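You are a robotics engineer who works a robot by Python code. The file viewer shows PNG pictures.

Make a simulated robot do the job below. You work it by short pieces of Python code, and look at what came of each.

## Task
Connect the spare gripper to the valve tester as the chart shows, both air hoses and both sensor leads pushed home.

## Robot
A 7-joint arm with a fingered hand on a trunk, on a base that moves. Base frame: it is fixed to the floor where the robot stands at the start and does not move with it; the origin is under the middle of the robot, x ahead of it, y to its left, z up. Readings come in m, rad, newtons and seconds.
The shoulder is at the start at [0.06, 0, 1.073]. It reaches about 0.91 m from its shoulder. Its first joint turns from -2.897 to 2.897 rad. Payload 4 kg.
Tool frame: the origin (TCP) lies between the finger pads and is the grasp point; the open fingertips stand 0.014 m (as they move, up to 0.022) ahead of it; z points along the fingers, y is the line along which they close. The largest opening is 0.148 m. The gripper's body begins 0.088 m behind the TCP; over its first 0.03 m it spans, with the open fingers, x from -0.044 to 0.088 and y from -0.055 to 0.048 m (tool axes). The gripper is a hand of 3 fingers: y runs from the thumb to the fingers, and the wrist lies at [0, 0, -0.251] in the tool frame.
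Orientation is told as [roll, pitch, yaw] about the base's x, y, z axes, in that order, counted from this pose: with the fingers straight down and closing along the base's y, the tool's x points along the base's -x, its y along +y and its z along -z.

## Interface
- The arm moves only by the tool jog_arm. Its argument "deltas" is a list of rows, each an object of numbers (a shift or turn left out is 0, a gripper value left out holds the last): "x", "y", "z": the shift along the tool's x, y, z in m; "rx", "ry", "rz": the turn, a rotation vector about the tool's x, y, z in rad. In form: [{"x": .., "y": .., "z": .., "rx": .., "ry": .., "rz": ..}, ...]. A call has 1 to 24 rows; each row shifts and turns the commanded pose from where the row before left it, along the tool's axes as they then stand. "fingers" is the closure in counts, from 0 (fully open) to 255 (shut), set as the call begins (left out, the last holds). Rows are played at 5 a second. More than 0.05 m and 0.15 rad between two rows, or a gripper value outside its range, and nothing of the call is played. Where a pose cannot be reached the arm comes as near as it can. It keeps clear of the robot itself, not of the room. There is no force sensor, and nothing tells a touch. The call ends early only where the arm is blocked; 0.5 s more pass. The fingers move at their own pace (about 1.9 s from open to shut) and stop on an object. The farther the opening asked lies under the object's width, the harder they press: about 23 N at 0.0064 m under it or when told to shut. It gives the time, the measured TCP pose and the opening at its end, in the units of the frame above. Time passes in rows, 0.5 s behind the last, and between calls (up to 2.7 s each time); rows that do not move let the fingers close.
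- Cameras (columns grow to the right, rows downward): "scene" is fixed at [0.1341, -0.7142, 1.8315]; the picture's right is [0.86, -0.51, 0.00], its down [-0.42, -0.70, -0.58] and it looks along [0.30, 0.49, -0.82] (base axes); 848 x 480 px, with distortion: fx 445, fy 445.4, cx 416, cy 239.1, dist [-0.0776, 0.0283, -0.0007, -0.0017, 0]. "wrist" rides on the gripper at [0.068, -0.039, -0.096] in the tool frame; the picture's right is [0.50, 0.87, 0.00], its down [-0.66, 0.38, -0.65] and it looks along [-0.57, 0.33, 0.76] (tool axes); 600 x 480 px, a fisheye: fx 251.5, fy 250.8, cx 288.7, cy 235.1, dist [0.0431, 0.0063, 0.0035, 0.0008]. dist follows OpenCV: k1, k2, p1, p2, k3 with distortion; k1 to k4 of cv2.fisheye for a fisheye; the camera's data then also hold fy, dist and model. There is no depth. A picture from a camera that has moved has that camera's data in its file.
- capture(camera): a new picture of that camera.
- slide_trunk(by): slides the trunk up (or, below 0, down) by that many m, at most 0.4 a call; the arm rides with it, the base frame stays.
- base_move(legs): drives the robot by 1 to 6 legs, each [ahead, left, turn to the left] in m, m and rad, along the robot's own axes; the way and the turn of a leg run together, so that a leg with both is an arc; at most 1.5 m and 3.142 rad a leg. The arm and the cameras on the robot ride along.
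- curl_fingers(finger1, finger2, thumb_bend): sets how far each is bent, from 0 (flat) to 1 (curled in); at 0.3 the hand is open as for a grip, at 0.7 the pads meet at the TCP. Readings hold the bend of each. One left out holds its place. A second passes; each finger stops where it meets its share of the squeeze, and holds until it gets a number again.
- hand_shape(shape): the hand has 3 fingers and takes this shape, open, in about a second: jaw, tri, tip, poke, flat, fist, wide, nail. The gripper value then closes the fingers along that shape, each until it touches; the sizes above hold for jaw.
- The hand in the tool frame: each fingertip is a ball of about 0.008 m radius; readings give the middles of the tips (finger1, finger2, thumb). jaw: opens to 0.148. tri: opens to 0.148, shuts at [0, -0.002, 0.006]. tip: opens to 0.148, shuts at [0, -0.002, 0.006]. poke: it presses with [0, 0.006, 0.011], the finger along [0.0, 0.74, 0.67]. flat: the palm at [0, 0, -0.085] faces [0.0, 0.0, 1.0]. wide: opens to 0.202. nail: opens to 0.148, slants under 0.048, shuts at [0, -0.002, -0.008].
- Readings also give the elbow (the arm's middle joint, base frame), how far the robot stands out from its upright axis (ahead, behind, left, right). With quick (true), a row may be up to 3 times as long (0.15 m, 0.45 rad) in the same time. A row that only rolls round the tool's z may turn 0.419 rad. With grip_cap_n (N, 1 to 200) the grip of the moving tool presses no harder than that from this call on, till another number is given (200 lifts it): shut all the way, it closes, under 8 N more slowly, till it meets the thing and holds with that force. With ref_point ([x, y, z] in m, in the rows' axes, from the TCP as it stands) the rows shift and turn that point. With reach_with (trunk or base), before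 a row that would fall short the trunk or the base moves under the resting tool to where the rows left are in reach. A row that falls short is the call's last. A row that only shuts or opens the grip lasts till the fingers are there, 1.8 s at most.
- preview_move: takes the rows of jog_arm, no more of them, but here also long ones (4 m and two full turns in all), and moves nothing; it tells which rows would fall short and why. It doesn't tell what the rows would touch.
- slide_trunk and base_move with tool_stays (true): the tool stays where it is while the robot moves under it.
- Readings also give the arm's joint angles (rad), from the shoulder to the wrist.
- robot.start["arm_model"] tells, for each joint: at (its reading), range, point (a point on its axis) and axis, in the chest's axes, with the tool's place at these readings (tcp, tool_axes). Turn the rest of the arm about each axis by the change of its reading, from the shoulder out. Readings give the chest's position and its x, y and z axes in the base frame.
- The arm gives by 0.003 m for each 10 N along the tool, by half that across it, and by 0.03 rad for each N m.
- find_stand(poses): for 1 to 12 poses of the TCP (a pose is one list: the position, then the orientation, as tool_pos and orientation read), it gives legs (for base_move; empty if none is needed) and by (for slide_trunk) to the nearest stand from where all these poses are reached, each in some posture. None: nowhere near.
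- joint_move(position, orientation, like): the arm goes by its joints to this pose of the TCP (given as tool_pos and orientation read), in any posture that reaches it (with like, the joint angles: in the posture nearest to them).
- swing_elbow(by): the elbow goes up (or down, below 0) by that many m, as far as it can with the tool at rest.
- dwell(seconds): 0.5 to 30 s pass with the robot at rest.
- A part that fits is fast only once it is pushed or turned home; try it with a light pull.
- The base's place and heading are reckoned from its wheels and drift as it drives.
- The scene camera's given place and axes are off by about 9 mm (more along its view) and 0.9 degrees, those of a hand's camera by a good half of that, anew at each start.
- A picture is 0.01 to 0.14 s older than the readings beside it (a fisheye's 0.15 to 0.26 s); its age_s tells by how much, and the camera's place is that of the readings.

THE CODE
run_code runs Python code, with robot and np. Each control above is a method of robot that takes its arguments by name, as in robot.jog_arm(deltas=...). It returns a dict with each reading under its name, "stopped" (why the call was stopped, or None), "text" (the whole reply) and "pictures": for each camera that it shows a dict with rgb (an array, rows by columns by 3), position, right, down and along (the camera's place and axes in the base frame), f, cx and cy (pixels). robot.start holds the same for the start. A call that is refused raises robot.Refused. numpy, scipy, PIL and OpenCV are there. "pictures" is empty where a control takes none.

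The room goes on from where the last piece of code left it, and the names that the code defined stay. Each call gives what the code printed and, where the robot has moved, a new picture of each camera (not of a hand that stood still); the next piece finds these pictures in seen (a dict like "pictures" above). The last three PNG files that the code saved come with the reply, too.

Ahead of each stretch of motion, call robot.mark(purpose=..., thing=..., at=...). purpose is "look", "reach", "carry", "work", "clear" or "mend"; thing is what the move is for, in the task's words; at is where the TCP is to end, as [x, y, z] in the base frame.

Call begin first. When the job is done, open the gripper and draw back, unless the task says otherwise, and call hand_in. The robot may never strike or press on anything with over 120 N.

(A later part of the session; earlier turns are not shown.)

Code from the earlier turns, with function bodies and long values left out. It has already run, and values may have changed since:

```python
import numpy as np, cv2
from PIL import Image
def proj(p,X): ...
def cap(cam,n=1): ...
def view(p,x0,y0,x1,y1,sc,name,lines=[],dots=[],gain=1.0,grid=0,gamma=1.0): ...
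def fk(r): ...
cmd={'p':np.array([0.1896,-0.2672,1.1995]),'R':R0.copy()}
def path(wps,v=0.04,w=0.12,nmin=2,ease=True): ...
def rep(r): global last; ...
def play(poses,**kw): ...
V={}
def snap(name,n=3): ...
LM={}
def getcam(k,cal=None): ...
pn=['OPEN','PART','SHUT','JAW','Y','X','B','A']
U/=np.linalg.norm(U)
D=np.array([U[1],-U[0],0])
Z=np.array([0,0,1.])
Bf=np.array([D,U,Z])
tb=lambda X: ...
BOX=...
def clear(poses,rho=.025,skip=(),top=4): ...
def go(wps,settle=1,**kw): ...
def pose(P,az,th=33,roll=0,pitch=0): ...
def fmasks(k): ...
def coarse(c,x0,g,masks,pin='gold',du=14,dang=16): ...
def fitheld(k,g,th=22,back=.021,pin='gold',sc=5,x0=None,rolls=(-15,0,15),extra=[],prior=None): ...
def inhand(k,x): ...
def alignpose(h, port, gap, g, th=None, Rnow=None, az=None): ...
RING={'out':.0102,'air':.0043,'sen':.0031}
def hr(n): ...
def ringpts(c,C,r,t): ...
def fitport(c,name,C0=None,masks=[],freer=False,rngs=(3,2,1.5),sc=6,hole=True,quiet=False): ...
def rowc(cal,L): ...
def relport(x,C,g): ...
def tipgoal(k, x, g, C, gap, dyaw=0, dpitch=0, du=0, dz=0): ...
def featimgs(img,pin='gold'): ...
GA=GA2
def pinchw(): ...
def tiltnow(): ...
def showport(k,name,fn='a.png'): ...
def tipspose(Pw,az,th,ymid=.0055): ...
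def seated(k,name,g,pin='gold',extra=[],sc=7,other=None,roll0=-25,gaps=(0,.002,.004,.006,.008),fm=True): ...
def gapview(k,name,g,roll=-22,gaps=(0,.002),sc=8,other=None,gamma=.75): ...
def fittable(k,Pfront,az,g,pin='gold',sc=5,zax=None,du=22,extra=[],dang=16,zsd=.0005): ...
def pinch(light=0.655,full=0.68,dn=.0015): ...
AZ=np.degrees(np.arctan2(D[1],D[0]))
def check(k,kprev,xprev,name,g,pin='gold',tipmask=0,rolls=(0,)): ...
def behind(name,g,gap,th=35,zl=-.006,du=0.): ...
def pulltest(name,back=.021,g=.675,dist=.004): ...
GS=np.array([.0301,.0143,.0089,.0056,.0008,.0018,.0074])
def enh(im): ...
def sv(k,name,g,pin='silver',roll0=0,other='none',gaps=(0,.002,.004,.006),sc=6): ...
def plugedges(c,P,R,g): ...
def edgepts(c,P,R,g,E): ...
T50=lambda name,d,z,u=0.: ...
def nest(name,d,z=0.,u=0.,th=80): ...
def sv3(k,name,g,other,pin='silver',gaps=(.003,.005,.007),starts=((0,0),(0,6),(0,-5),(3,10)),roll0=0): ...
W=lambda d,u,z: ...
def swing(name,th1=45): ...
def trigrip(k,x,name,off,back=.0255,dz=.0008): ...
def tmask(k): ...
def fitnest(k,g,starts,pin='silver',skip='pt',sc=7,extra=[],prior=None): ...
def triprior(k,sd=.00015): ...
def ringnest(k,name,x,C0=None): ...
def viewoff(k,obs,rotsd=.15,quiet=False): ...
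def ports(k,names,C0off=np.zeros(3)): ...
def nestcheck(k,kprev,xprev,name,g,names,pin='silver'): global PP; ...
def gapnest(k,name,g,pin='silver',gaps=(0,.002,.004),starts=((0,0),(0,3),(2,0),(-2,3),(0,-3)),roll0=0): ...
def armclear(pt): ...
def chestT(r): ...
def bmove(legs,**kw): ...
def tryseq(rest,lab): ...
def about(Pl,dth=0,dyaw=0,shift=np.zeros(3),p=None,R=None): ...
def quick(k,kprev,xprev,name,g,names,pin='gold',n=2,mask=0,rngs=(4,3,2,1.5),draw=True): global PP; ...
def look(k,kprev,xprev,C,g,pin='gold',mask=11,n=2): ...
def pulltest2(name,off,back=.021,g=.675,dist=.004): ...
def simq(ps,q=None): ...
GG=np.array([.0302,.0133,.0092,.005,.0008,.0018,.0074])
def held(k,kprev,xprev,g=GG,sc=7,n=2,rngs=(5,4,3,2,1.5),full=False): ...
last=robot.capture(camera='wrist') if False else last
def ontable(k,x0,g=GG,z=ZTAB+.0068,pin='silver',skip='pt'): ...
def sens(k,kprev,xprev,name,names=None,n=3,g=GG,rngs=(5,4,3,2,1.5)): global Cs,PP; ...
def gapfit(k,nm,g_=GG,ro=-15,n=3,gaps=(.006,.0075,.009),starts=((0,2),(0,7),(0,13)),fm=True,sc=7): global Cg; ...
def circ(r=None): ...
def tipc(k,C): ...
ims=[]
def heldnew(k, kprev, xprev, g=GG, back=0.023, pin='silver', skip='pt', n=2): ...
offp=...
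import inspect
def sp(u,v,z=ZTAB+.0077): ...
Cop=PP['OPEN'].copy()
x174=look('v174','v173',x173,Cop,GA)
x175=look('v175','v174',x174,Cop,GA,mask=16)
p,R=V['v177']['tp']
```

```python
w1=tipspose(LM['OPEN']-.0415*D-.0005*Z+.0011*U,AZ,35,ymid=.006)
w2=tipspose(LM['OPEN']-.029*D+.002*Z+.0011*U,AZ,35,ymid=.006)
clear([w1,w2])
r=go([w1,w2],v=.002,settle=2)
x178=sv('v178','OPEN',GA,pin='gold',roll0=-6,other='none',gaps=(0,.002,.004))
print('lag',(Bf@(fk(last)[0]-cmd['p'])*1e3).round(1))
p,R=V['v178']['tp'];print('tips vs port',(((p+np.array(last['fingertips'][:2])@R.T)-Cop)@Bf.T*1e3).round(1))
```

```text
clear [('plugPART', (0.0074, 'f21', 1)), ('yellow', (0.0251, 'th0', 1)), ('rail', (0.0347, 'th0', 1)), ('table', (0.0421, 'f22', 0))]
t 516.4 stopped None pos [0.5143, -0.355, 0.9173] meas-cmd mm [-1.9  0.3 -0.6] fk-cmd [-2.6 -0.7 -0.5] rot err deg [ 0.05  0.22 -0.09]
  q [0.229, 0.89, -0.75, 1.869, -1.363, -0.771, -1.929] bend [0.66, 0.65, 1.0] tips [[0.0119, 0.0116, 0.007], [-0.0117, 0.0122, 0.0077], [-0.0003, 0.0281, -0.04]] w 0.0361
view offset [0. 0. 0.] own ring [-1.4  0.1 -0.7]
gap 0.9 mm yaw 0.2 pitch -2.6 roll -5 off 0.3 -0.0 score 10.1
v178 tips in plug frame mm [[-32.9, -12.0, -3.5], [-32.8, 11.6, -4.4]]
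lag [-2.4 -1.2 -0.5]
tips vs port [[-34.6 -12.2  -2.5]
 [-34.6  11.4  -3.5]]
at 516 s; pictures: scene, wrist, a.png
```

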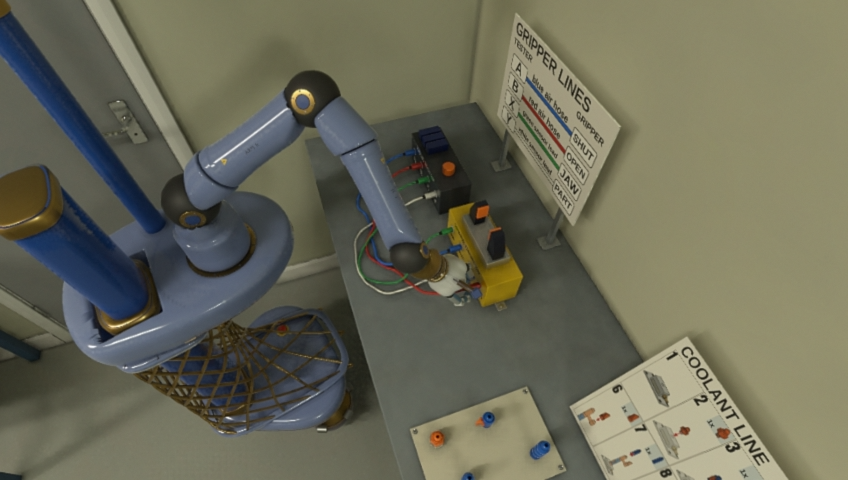

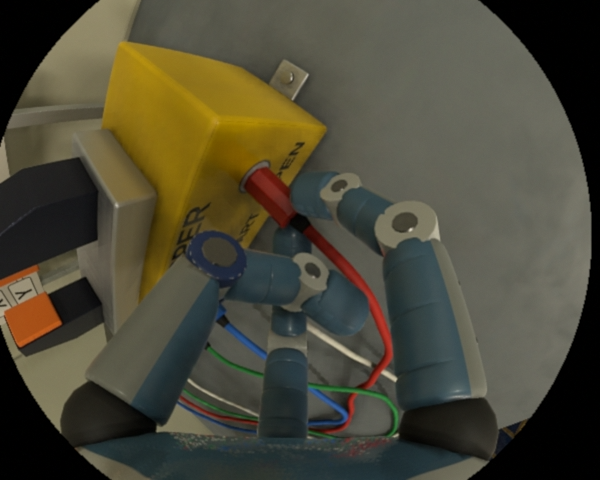

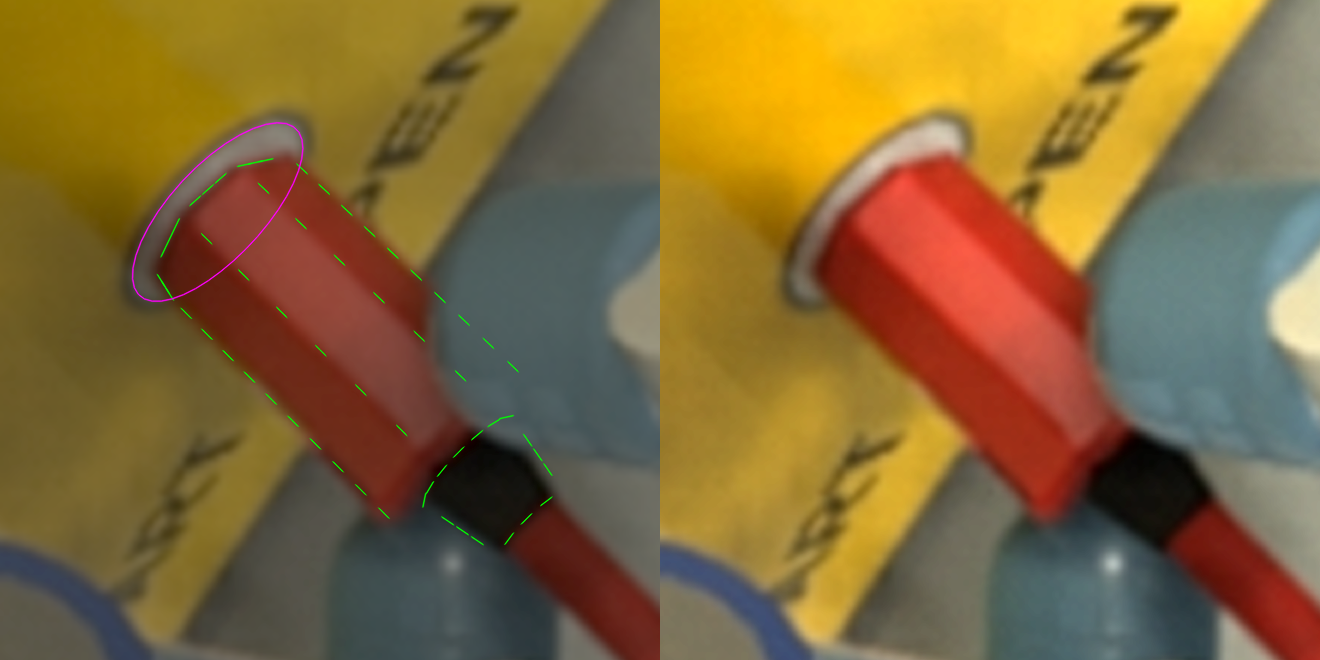

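```python
r=go([(cmd['p']+.003*D,None)],v=.0016,settle=2)
x179=sv('v179','OPEN',GA,pin='gold',roll0=-5,other='none',gaps=(0,.001,.002))
print('lag',(Bf@(fk(last)[0]-cmd['p'])*1e3).round(1))
p,R=V['v179']['tp'];print('tips vs port',(((p+np.array(last['fingertips'][:2])@R.T)-Cop)@Bf.T*1e3).round(1))
```

```text
t 517.6 stopped None pos [0.5107, -0.3559, 0.9146] meas-cmd mm [-8.4  0.  -3.3] fk-cmd [-8.6  0.1 -2. ] rot err deg [ 0.28  0.69 -0.32]
  q [0.23, 0.895, -0.749, 1.868, -1.372, -0.77, -1.92] bend [0.67, 0.67, 1.0] tips [[0.0105, 0.0075, 0.0074], [-0.0123, 0.0066, 0.0066], [-0.0004, 0.0272, -0.0383]] w 0.0364
view offset [0. 0. 0.] own ring [-1.9  0.1 -1. ]
gap 0.6 mm yaw 1.2 pitch -2.3 roll -5 off 0.1 0.0 score 10.8
v179 tips in plug frame mm [[-32.6, -10.6, -2.8], [-31.8, 12.2, -1.5]]
lag [-8.4 -1.8 -2. ]
tips vs port [[-34.2 -11.6  -2.3]
 [-33.8  11.2  -1.1]]
at 518 s; pictures: scene, wrist, a.png
```

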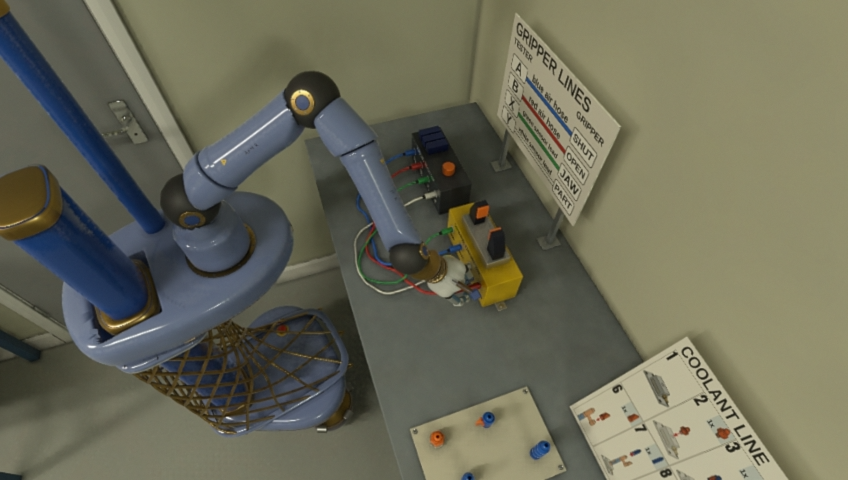

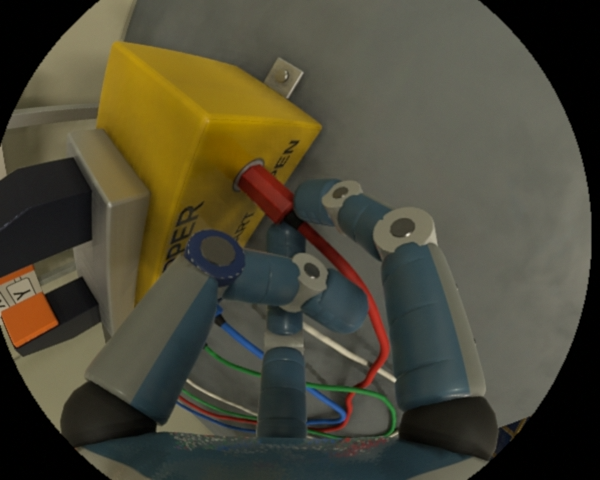

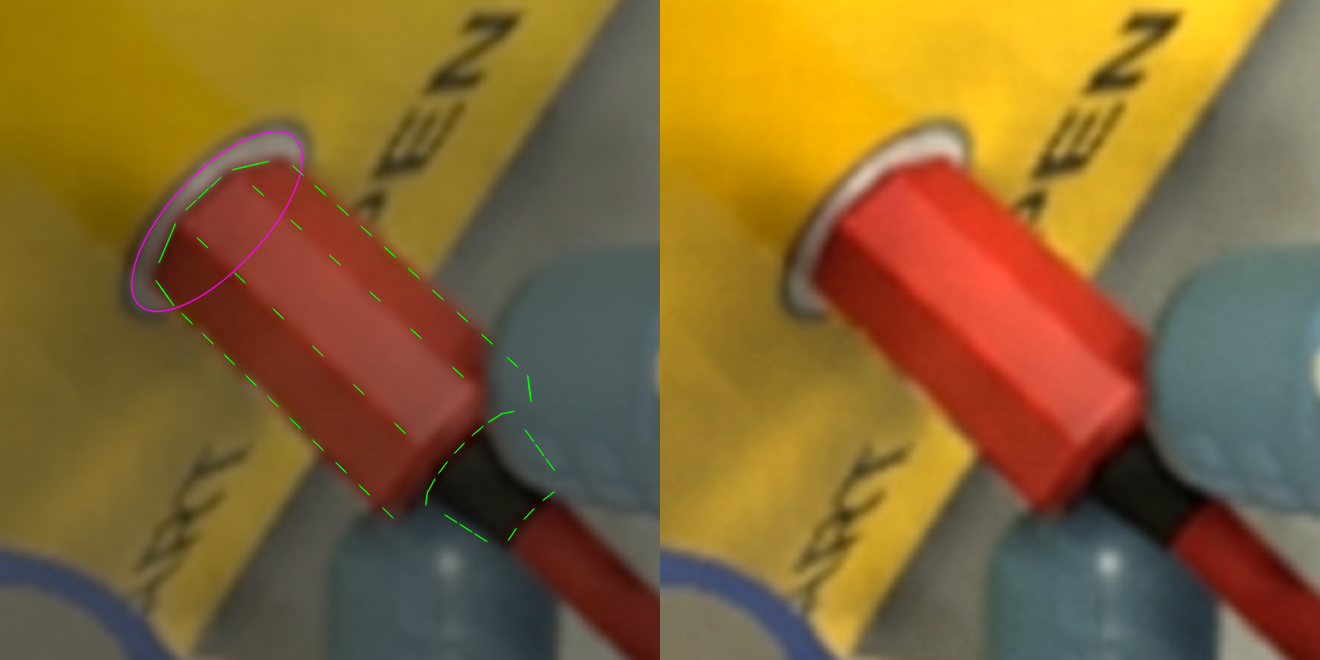

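```python
print(last['text'][:1500])
w=cap('wrist',1);print({k:v for k,v in w['r'].items() if k!='text'});print(w['r']['text'][:600])
c=getcam('v179.w');p,R=V['v179']['tp'];print('tp-cmd',(Bf@(p-cmd['p'])*1e3).round(1))
for k in('v178','v179'):
    c=getcam(k+'.w');p,R=V[k]['tp'];print(k,[np.round(proj(c,p+R@np.array(t)),1) for t in V[k]['r']['fingertips']],np.round(proj(c,Cop),1))
Image.fromarray(np.hstack([enh(view(getcam(k+'.w'),225,145,375,285,5,None)) for k in('v178','v179')])).save('a.png')
```

```text
t: 517.6
tool_pos: [0.5107, -0.3559, 0.9146]
orientation: [-0.598, -0.002, 1.343]
gripper_width: 0.0364
shape: fingers
bend: [0.67, 0.67, 1.0]
fingertips: [[0.0105, 0.0075, 0.0074], [-0.0123, 0.0066, 0.0066], [-0.0004, 0.0272, -0.0383]]
joint angles: [0.23, 0.895, -0.749, 1.868, -1.372, -0.77, -1.92]
elbow: [0.3292, -0.0899, 1.3419]
joints allow a turn about the tool's z of: [4.887, -1.745]
trunk travel left (down, up): [-0.588, 0.002]
robot x, y, heading: [0.004, -0.0023, 0.001]
stands out: [0.524, 0.288, 0.31, 0.44]
chest position: [-0.0009, -0.0015, 1.1528]
chest axes: [[1.0, -0.0011, 0.0013], [0.0011, 1.0, -0.0003], [-0.0013, 0.0003, 1.0]]
{'stopped': None, 'taken': ''}
taken
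tp-cmd [-8.3 -1.8 -2.3]
v178 [array([316.8, 202.4]), array([292.1, 234.5]), array([343. , 311.1])] [252.6 176.5]
v179 [array([307.8, 200.3]), array([282.1, 232.5]), array([340.5, 307.1])] [245.4 174.7]
at 518 s; pictures: a.png
```

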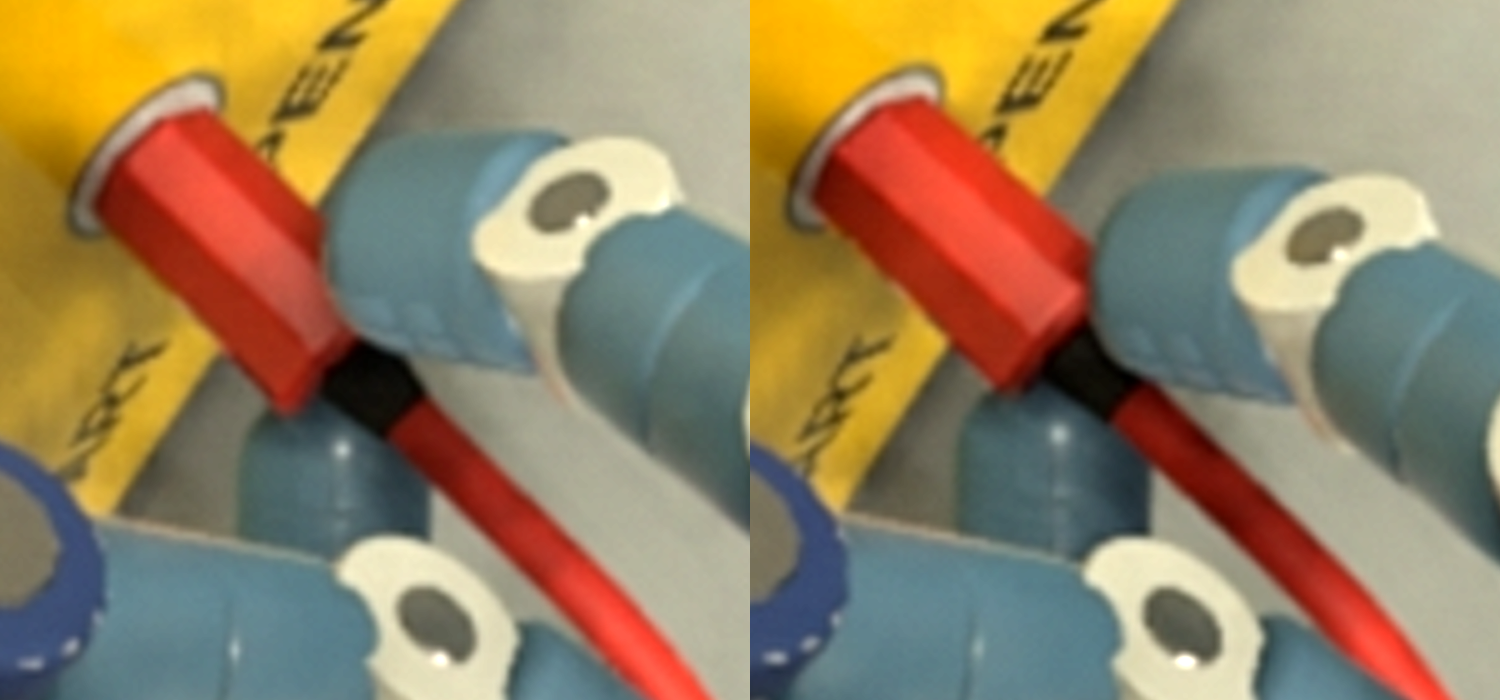

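```python
off=-.001*D+.0012*U+.001*Z
clear([tipspose(LM['OPEN']+off-.021*D,AZ,35,ymid=.008)])
robot.mark(purpose='work',thing='red air hose plug in OPEN, light pull',at=tipspose(LM['OPEN']+off-.027*D,AZ,35,ymid=.008)[0].tolist())
pulltest2('OPEN',off,dist=.006)
x180=sv('v180','OPEN',GA,pin='gold',roll0=-5,other='none',gaps=(0,.001,.003,.006))
print('lag',(Bf@(fk(last)[0]-cmd['p'])*1e3).round(1))
p,R=V['v180']['tp'];print('tips vs port',(((p+np.array(last['fingertips'][:2])@R.T)-Cop)@Bf.T*1e3).round(1))
```

```text
clear [('plugPART', (0.0019, 'f21', 0)), ('yellow', (0.0172, 'f12', 0)), ('rail', (0.0263, 'th0', 0)), ('jaws', (0.0343, 'th0', 0))]
t 518.6 stopped None pos [0.5191, -0.3572, 0.9163] meas-cmd mm [ 0.  -1.3 -1.6] fk-cmd [-0.1 -0.6 -0.9] rot err deg [ 0.17 -0.05 -0.09]
  q [0.23, 0.897, -0.745, 1.855, -1.361, -0.77, -1.92] bend [0.62, 0.62, 1.0] tips [[0.0201, 0.0114, 0.0055], [-0.02, 0.0106, 0.0065], [-0.0004, 0.0272, -0.0383]] w 0.037
t 519.3 stopped None pos [0.5245, -0.358, 0.9168] meas-cmd mm [-0.1 -0.9 -1.2] fk-cmd [-0.6 -1.4 -0.6] rot err deg [ 0.08  0.09 -0.15]
  q [0.23, 0.904, -0.744, 1.834, -1.374, -0.766, -1.897] bend [0.62, 0.62, 1.0] tips [[0.0201, 0.0114, 0.0055], [-0.02, 0.0106, 0.0065], [-0.0003, 0.0281, -0.0379]] w 0.0362
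t 520.5 stopped None pos [0.5213, -0.358, 0.917] meas-cmd mm [-3.3 -0.9 -1. ] fk-cmd [-2.3 -1.4 -0.4] rot err deg [ 0.08  0.09 -0.15]
  q [0.23, 0.902, -0.745, 1.838, -1.374, -0.766, -1.899] bend [0.66, 0.65, 1.0] tips [[0.013, 0.0056, 0.0075], [-0.0139, 0.0066, 0.0077], [-0.0003, 0.0281, -0.0379]] w 0.0372
t 522.0 stopped None pos [0.5201, -0.3577, 0.9155] meas-cmd mm [ 1.3 -1.9 -2.5] fk-cmd [ 1.2 -1.5 -2.7] rot err deg [ 0.18  0.01 -0.21]
  q [0.23, 0.901, -0.744, 1.852, -1.358, -0.768, -1.922] bend [0.67, 0.66, 1.0] tips [[0.0132, 0.0041, 0.0065], [-0.0138, 0.005, 0.0065], [-0.0003, 0.0281, -0.0379]] w 0.038
view offset [0. 0. 0.] own ring [-1.6  0.1 -0.7]
gap 0.4 mm yaw -0.6 pitch -2.3 roll -3 off 0.0 -0.4 score 9.4
v180 tips in plug frame mm [[-20.8, -13.7, 0.4], [-21.8, 13.3, -0.2]]
lag [ 1.5 -1.2 -2.7]
tips vs port [[-22.2 -13.8   0.2]
 [-22.9  13.2  -0.3]]
at 522 s; pictures: scene, wrist, a.png
```

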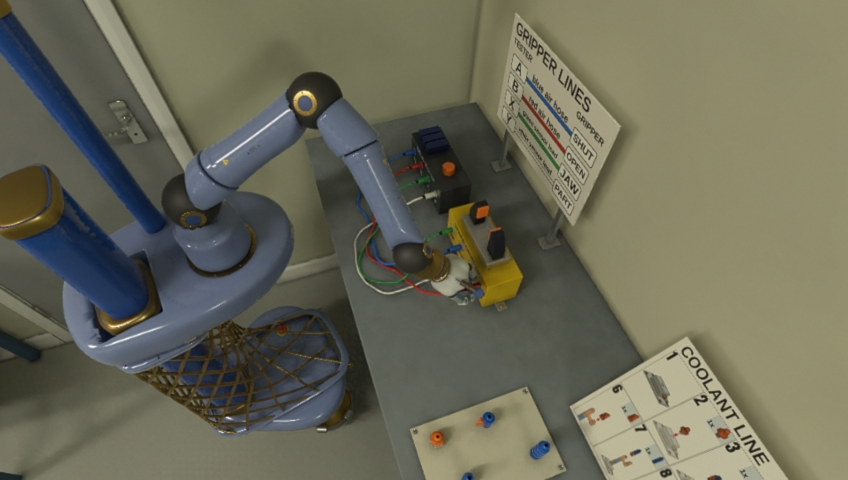

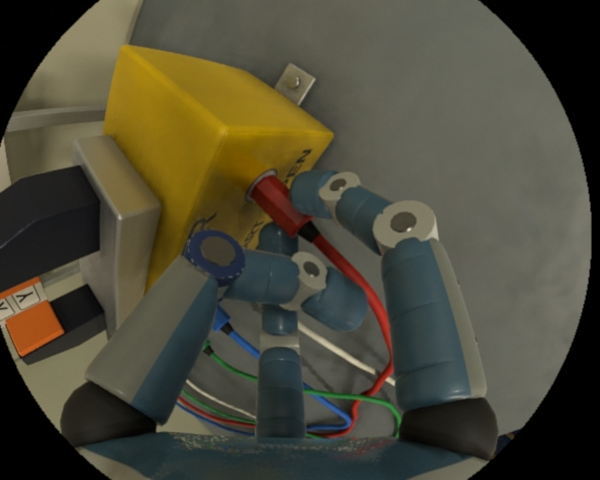

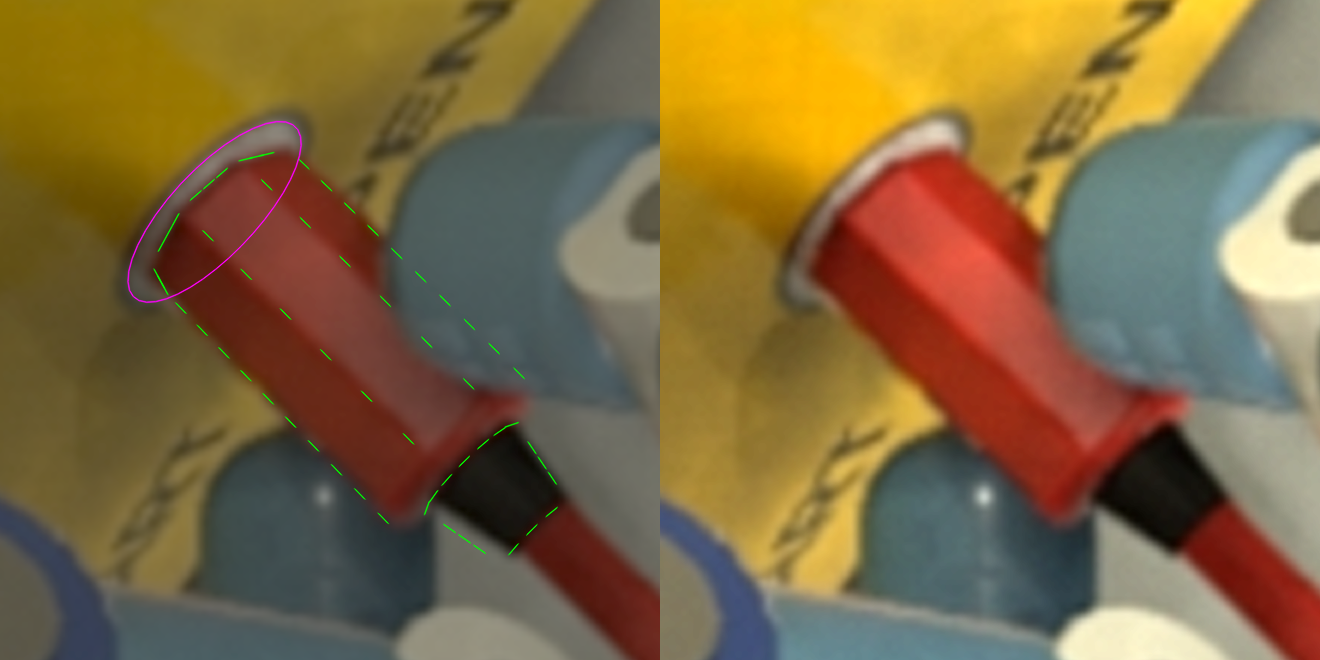

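```python
BOX['plugOPEN']=([-0.04,tb(LM['OPEN'])[1]-.008,.046],[0,tb(LM['OPEN'])[1]+.008,.064])
s1=tipspose(LM['OPEN']-.036*D+.022*Z-.001*U,AZ,35,ymid=.008)
s2=tipspose(LM['OPEN']-.095*D+.075*Z+.02*U,AZ,38,ymid=.008)
ps=path([s1,s2],v=.016,w=.1);clear(ps,skip=('plugOPEN',))
robot.mark(purpose='clear',thing='red air hose plug in OPEN',at=s2[0].tolist())
rep(robot.curl_fingers(finger1=.63,finger2=.63))
r=play(ps+[ps[-1]]*2)
snap('v181',4)
c=getcam('v181.w')
print({n:np.round(proj(c,LM[n]),0).tolist() for n in pn})
Image.fromarray(enh(view(c,130,100,370,400,4,None))).save('a.png')
```

```text
clear [('plugPART', (0.0079, 'f22', 0)), ('yellow', (0.0247, 'f22', 0)), ('rail', (0.0337, 'th0', 0)), ('jaws', (0.0415, 'th0', 0))]
t 523.2 stopped None pos [0.5194, -0.3569, 0.9163] meas-cmd mm [ 0.6 -1.1 -1.7] fk-cmd [ 0.  -1.4 -1.1] rot err deg [ 0.18  0.01 -0.21]
  q [0.23, 0.897, -0.745, 1.855, -1.36, -0.768, -1.922] bend [0.63, 0.63, 1.0] tips [[0.0189, 0.0106, 0.0063], [-0.0181, 0.0094, 0.0062], [-0.0004, 0.0277, -0.0392]] w 0.0368
t 525.8 stopped None pos [0.4573, -0.3245, 0.9901] meas-cmd mm [ 0.2 -1.9 -2.1] fk-cmd [-0.4 -0.7 -1.2] rot err deg [ 0.27 -0.11 -0.15]
  q [0.157, 0.6, -0.85, 2.143, -1.426, -0.775, -2.039] bend [0.63, 0.63, 0.99] tips [[0.0189, 0.0106, 0.0063], [-0.0181, 0.0094, 0.0062], [-0.0004, 0.0277, -0.0392]] w 0.0364
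{'OPEN': [275.0, 102.0], 'PART': [245.0, 157.0], 'SHUT': [222.0, 203.0], 'JAW': [205.0, 238.0], 'Y': [183.0, 290.0], 'X': [176.0, 307.0], 'B': [171.0, 320.0], 'A': [167.0, 331.0]}
at 526 s; pictures: scene, wrist, a.png
```

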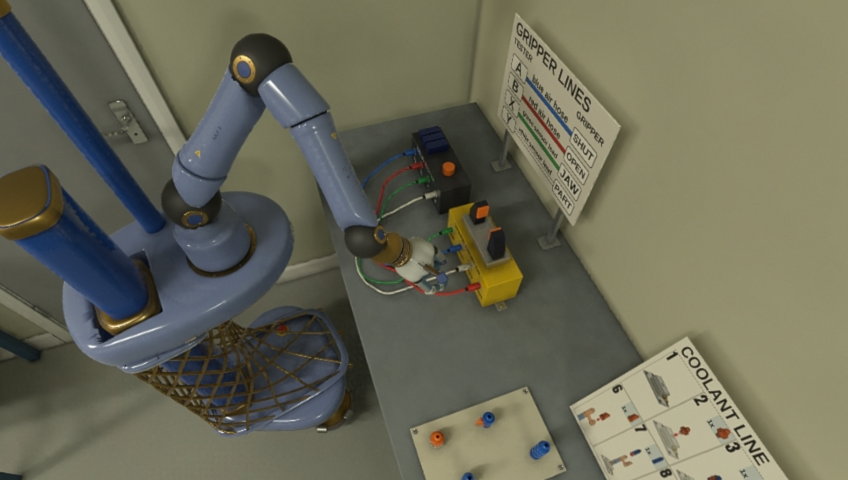

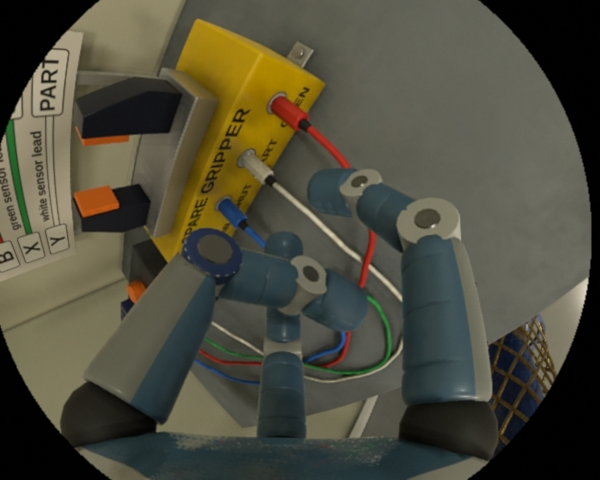

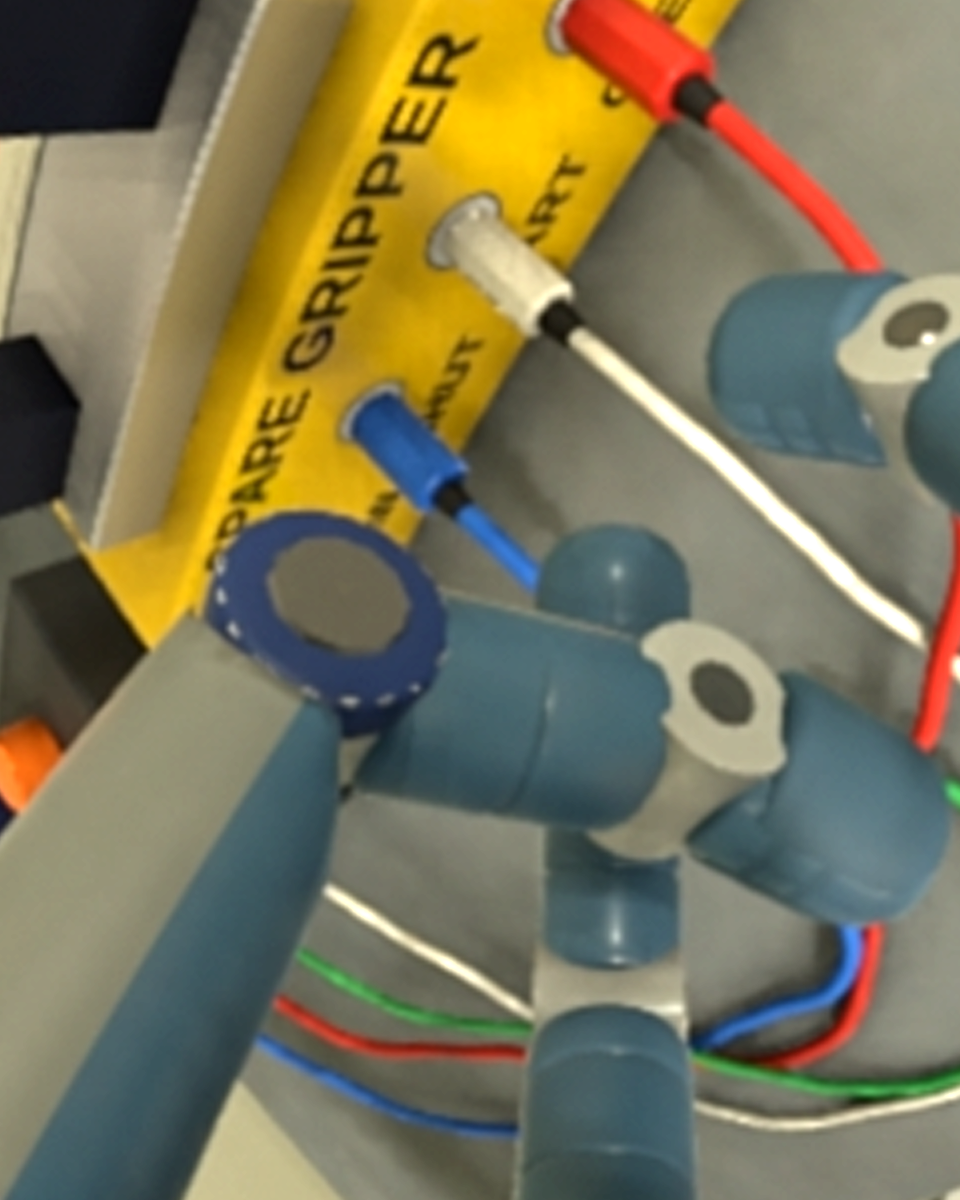

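```python
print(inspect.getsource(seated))
ims=[]
for nm,g_,pin_ in(('OPEN',GA,'gold'),('PART',GS,'silver'),('SHUT',GA,'gold')):
    RING['out']=.0099
    best=None
    for ro in (0,15,-15):
        x=seated('v181',nm,g_,pin=pin_,roll0=ro,other='none',sc=6,gaps=(0,.002,.004))
    c=getcam('v181.w');u,v=np.round(proj(c,x[:3]-.012*D));ims.append(enh(view(c,u-30,v-30,u+30,v+30,9,None)))
Image.fromarray(np.hstack(ims)).save('a.png')
```

```text
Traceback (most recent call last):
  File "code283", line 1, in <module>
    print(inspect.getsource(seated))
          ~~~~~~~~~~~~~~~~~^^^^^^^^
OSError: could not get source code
at 526 s; pictures: none, as the robot has not moved
```

```python
ims=[];ims2=[]
for nm,g_,pin_ in(('OPEN',GA,'gold'),('PART',GS,'silver'),('SHUT',GA,'gold')):
    RING['out']=.0099;print(nm)
    for ro in (0,22):
        x=seated('v181',nm,g_,pin=pin_,roll0=ro,other='none',sc=6,gaps=(0,.002,.004))
        if ro==0: ims2.append(np.array(Image.fromarray(seated.im).resize((540,540))))
    c=getcam('v181.w');u,v=np.round(proj(c,LM[nm]-.012*D));ims.append(enh(view(c,u-30,v-30,u+30,v+30,9,None)))
Image.fromarray(np.vstack([np.hstack(ims),np.hstack(ims2)])).save('a.png')
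```

```text
OPEN
view offset [0. 0. 0.] own ring [0. 0. 0.]
gap 2.6 mm yaw 1.3 pitch -3.1 roll -5 off -0.0 -0.0 score 6.9
v181 tips in plug frame mm [[-97.9, 2.7, 66.8], [-96.3, 39.7, 67.9]]
view offset [0. 0. 0.] own ring [0. 0. 0.]
gap 2.2 mm yaw 0.9 pitch -0.4 roll 39 off 0.0 -0.0 score 6.9
v181 tips in plug frame mm [[-95.2, 2.1, 71.5], [-93.7, 39.1, 72.5]]
PART
view offset [0. 0. 0.] own ring [0. 0. 0.]
gap 2.4 mm yaw 1.6 pitch -0.8 roll 6 off 0.0 0.0 score 7.0
v181 tips in plug frame mm [[-97.1, -54.7, 70.8], [-95.2, -17.7, 71.8]]
view offset [0. 0. 0.] own ring [0. 0. 0.]
gap 2.4 mm yaw 1.6 pitch -0.8 roll 6 off 0.0 0.0 score 6.9
v181 tips in plug frame mm [[-97.0, -54.7, 70.8], [-95.1, -17.7, 71.9]]
SHUT
view offset [0. 0. 0.] own ring [0. 0. 0.]
gap 2.1 mm yaw 1.5 pitch 1.3 roll 18 off -0.0 -0.0 score 7.5
v181 tips in plug frame mm [[-96.2, -112.8, 74.6], [-94.3, -75.8, 75.5]]
view offset [0. 0. 0.] own ring [0. 0. 0.]
gap 2.1 mm yaw 1.1 pitch 1.6 roll 20 off -0.0 0.0 score 7.7
v181 tips in plug frame mm [[-95.1, -113.5, 75.1], [-93.4, -76.6, 76.0]]
at 526 s; pictures: a.png
```

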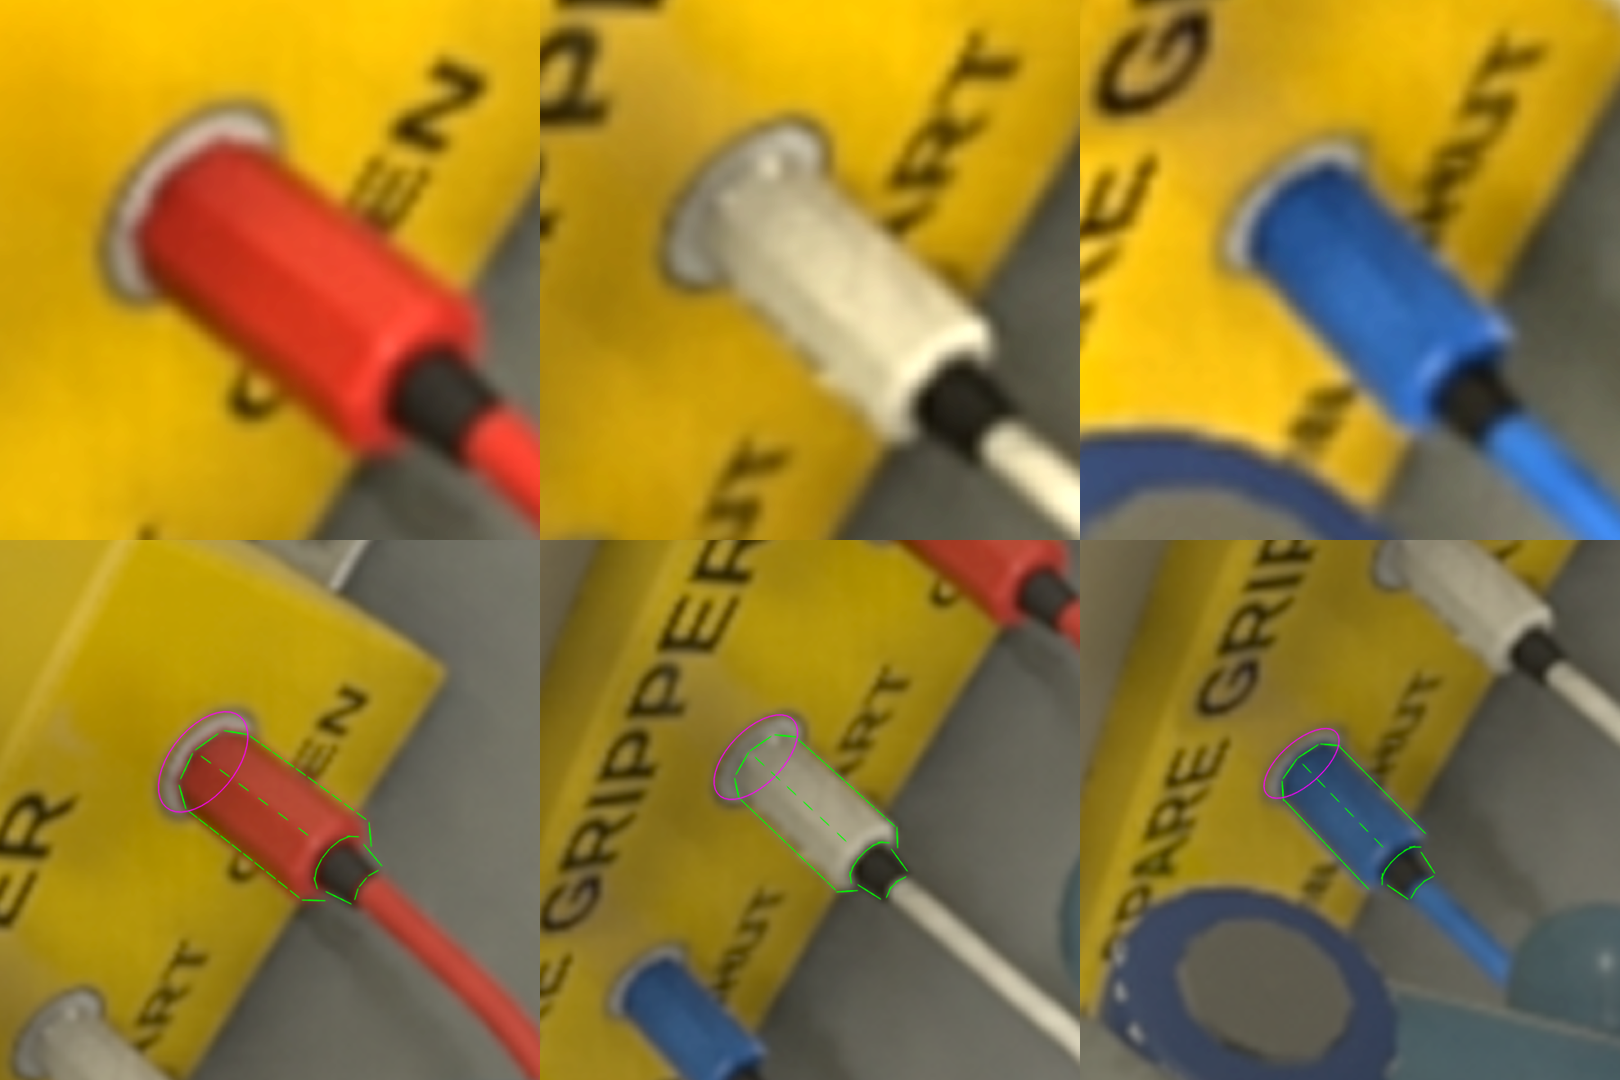

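```python
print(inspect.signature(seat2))
def gapat(k,nm,g_,pin,ro=0,sc=9,off0=None,gaps=(0,.002,.005)):
    c=getcam(k+'.w');RING['out']=.0099 if nm in pn[:4] else .0102
    C0=LM[nm]+(offp if off0 is None else off0);dist=np.linalg.norm(np.array(c['position'])-C0);f=251/dist
    mk=[(*proj(c,C0-s_*D),r_*f) for s_,r_ in((.003,.004),(.006,.007),(.010,.010),(.014,.010))]
    C,uv=fitport(c,nm,C0=C0,freer=True,hole=False,rngs=(3,2,1.2),sc=14,quiet=True,masks=mk);im=fitport.im
    print(nm,'ring off',(Bf@(C-LM[nm])*1e3).round(1),end=' ')
    xf=seat2(k,nm,g_,C,pin=pin,roll0=ro,gaps=gaps,starts=((0,0),(0,3)),fm=True,extra=[],sc=sc)
    return np.vstack([np.array(Image.fromarray(im).resize((450,450))),np.array(Image.fromarray(seat2.im).resize((450,450)))])
Image.fromarray(np.hstack([gapat('v181','OPEN',GA,'gold',-5),gapat('v181','PART',GS,'silver',6),gapat('v181','SHUT',GA,'gold',19)])).save('a.png')
```

```text
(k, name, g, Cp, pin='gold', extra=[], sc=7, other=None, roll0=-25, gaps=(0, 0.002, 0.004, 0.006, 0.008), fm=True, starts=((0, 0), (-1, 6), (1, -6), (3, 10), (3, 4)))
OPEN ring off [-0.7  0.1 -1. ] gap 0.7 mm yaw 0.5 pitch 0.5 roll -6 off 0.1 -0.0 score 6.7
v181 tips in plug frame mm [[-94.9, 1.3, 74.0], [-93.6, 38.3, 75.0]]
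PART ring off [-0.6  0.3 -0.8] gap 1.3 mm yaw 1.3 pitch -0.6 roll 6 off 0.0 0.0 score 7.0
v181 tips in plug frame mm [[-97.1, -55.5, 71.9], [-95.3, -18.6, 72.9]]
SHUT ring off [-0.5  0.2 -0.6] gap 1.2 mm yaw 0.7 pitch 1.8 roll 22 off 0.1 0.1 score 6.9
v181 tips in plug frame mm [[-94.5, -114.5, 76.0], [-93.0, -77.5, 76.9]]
at 526 s; pictures: a.png
```

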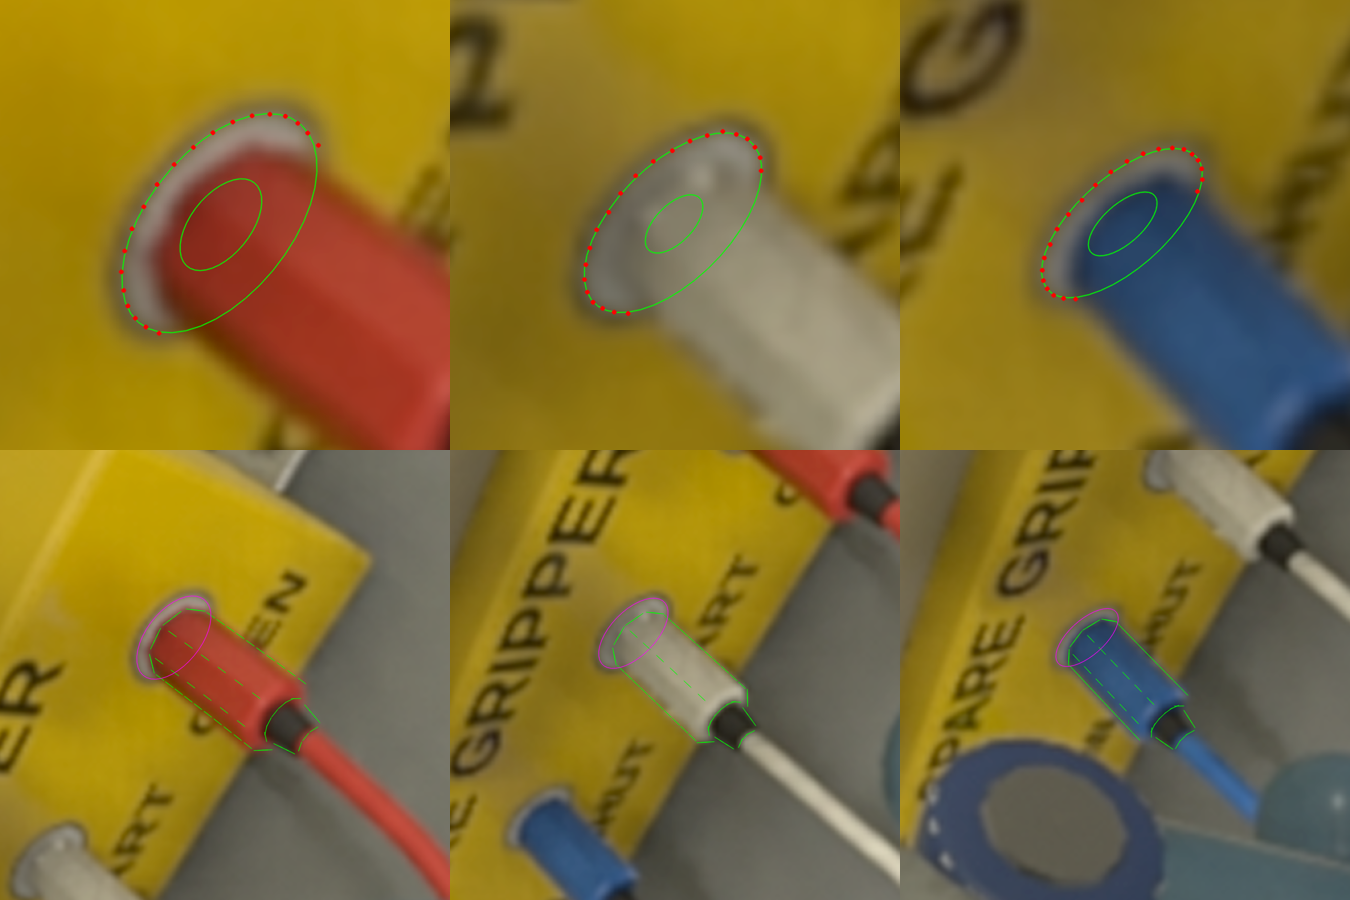

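```python
ims=[]
for k,nm,g_,pin_,ro in(('v163','SHUT',GA,'gold',20),('v164','SHUT',GA,'gold',20),('v164','PART',GS,'silver',6),('v164','JAW',GG,'silver',5)):
    c=getcam(k+'.w');print(k,'dist',np.linalg.norm(np.array(c['position'])-LM[nm]).round(3),end=' ')
    ims.append(gapat(k,nm,g_,pin_,ro))
c=getcam('v181.w');print([np.linalg.norm(np.array(c['position'])-LM[nm]).round(3) for nm in('OPEN','PART','SHUT')])
Image.fromarray(np.hstack(ims)).save('a.png')
```

```text
v163 dist 0.122 SHUT ring off [-1.1  0.2 -1.3] gap 7.1 mm yaw 0.9 pitch -8.3 roll 30 off 0.1 0.7 score 5.3
v163 tips in plug frame mm [[-14.3, 49.5, -9.3], [-13.1, 67.1, -9.8]]
v164 dist 0.188 SHUT ring off [-1.   0.  -1.2] gap 0.5 mm yaw 1.2 pitch 1.1 roll 31 off 0.0 -0.0 score 5.1
v164 tips in plug frame mm [[-67.3, 38.9, 53.7], [-66.5, 77.8, 54.1]]
v164 dist 0.196 PART ring off [-1.  -0.2 -1.1] gap 0.3 mm yaw 1.1 pitch 1.8 roll -7 off 0.0 0.1 score 7.1
v164 tips in plug frame mm [[-65.7, 97.1, 54.4], [-64.9, 136.0, 54.7]]
v164 dist 0.198 JAW ring off [-0.8  0.4 -0.9] gap 0.7 mm yaw 2.6 pitch 3.5 roll 2 off 0.0 -0.0 score 6.5
v164 tips in plug frame mm [[-66.5, -17.5, 56.5], [-64.8, 21.3, 56.7]]
[np.float64(0.219), np.float64(0.237), np.float64(0.267)]
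at 526 s; pictures: a.png
```

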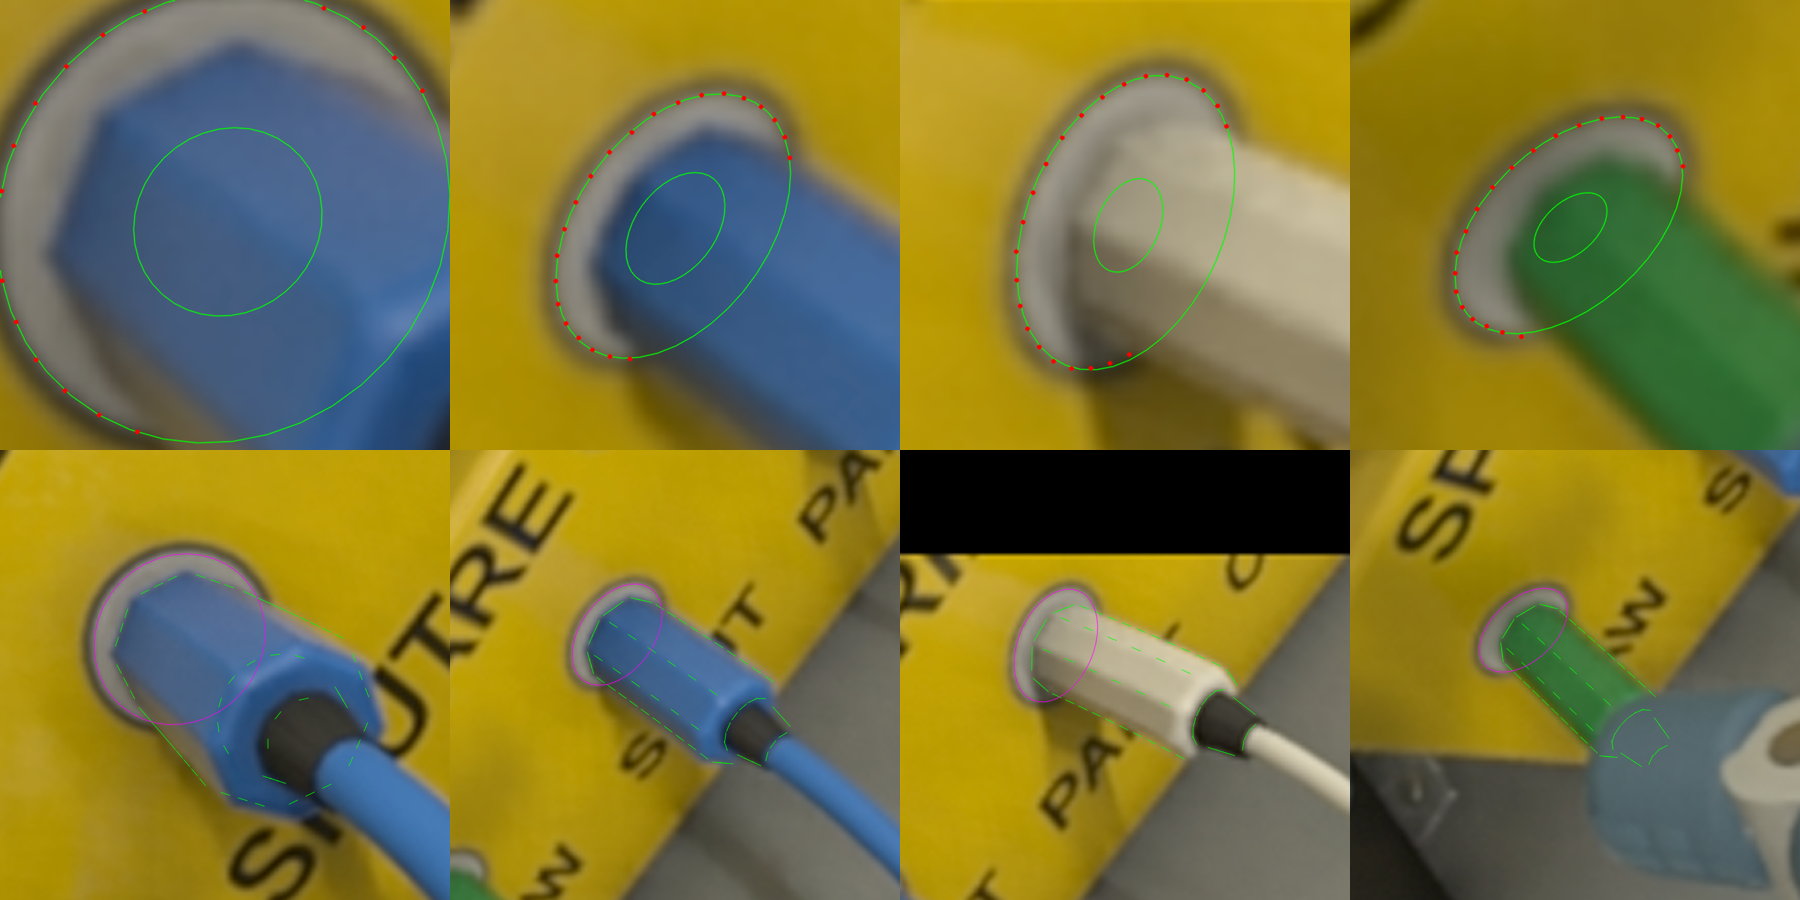

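```python
fin=pose(W(-.15,.20,.22),AZ,36)
ps=path([pose(W(-.13,.08,.185),AZ,37),fin],v=.035,w=.1);clear(ps,rho=.075)
o=simq(ps);print(o[-1][0].round(2),armclear(o[-1][1]))
robot.mark(purpose='clear',thing='all four lines connected; hand opened and drawn back',at=fin[0].tolist())
r=play(ps+[ps[-1]]*3,fingers=0)
snap('v182',4)
c=getcam('v182.w')
print({n:np.round(proj(c,LM[n]),0).tolist() for n in pn})
Image.fromarray(enh(view(c,120,20,400,330,4,None))).save('a.png')
Image.fromarray(view(getcam('v182.s'),340,120,540,320,6,None)).save('b.png')
```

```text
clear [('plugSHUT', (0.0932, 'f22', 0)), ('plugPART', (0.0948, 'f22', 0)), ('plugOPEN', (0.0964, 'f12', 0)), ('table', (0.1113, 'f22', 0))]
[-0.17 -0.1  -0.54  2.45 -2.86 -0.16 -0.43] [('table', np.float64(0.335)), ('jaws', np.float64(0.348))]
t 528.3 stopped None pos [0.4428, -0.1374, 1.0811] meas-cmd mm [-1.4 -2.3 -1.7] fk-cmd [-0.7 -1.6 -2.4] rot err deg [-0.   -0.27  0.19]
  q [-0.188, -0.096, -0.571, 2.456, -2.782, -0.154, -0.515] bend [0.3, 0.3, 0.3] tips [[0.0714, 0.0412, 0.0052], [-0.0713, 0.0413, 0.0055], [-0.0003, -0.0819, 0.0067]] w 0.1473
{'OPEN': [368.0, -38.0], 'PART': [339.0, 1.0], 'SHUT': [311.0, 43.0], 'JAW': [285.0, 85.0], 'Y': [240.0, 165.0], 'X': [224.0, 196.0], 'B': [212.0, 222.0], 'A': [202.0, 244.0]}
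at 528 s; pictures: scene, wrist, a.png, b.png
```

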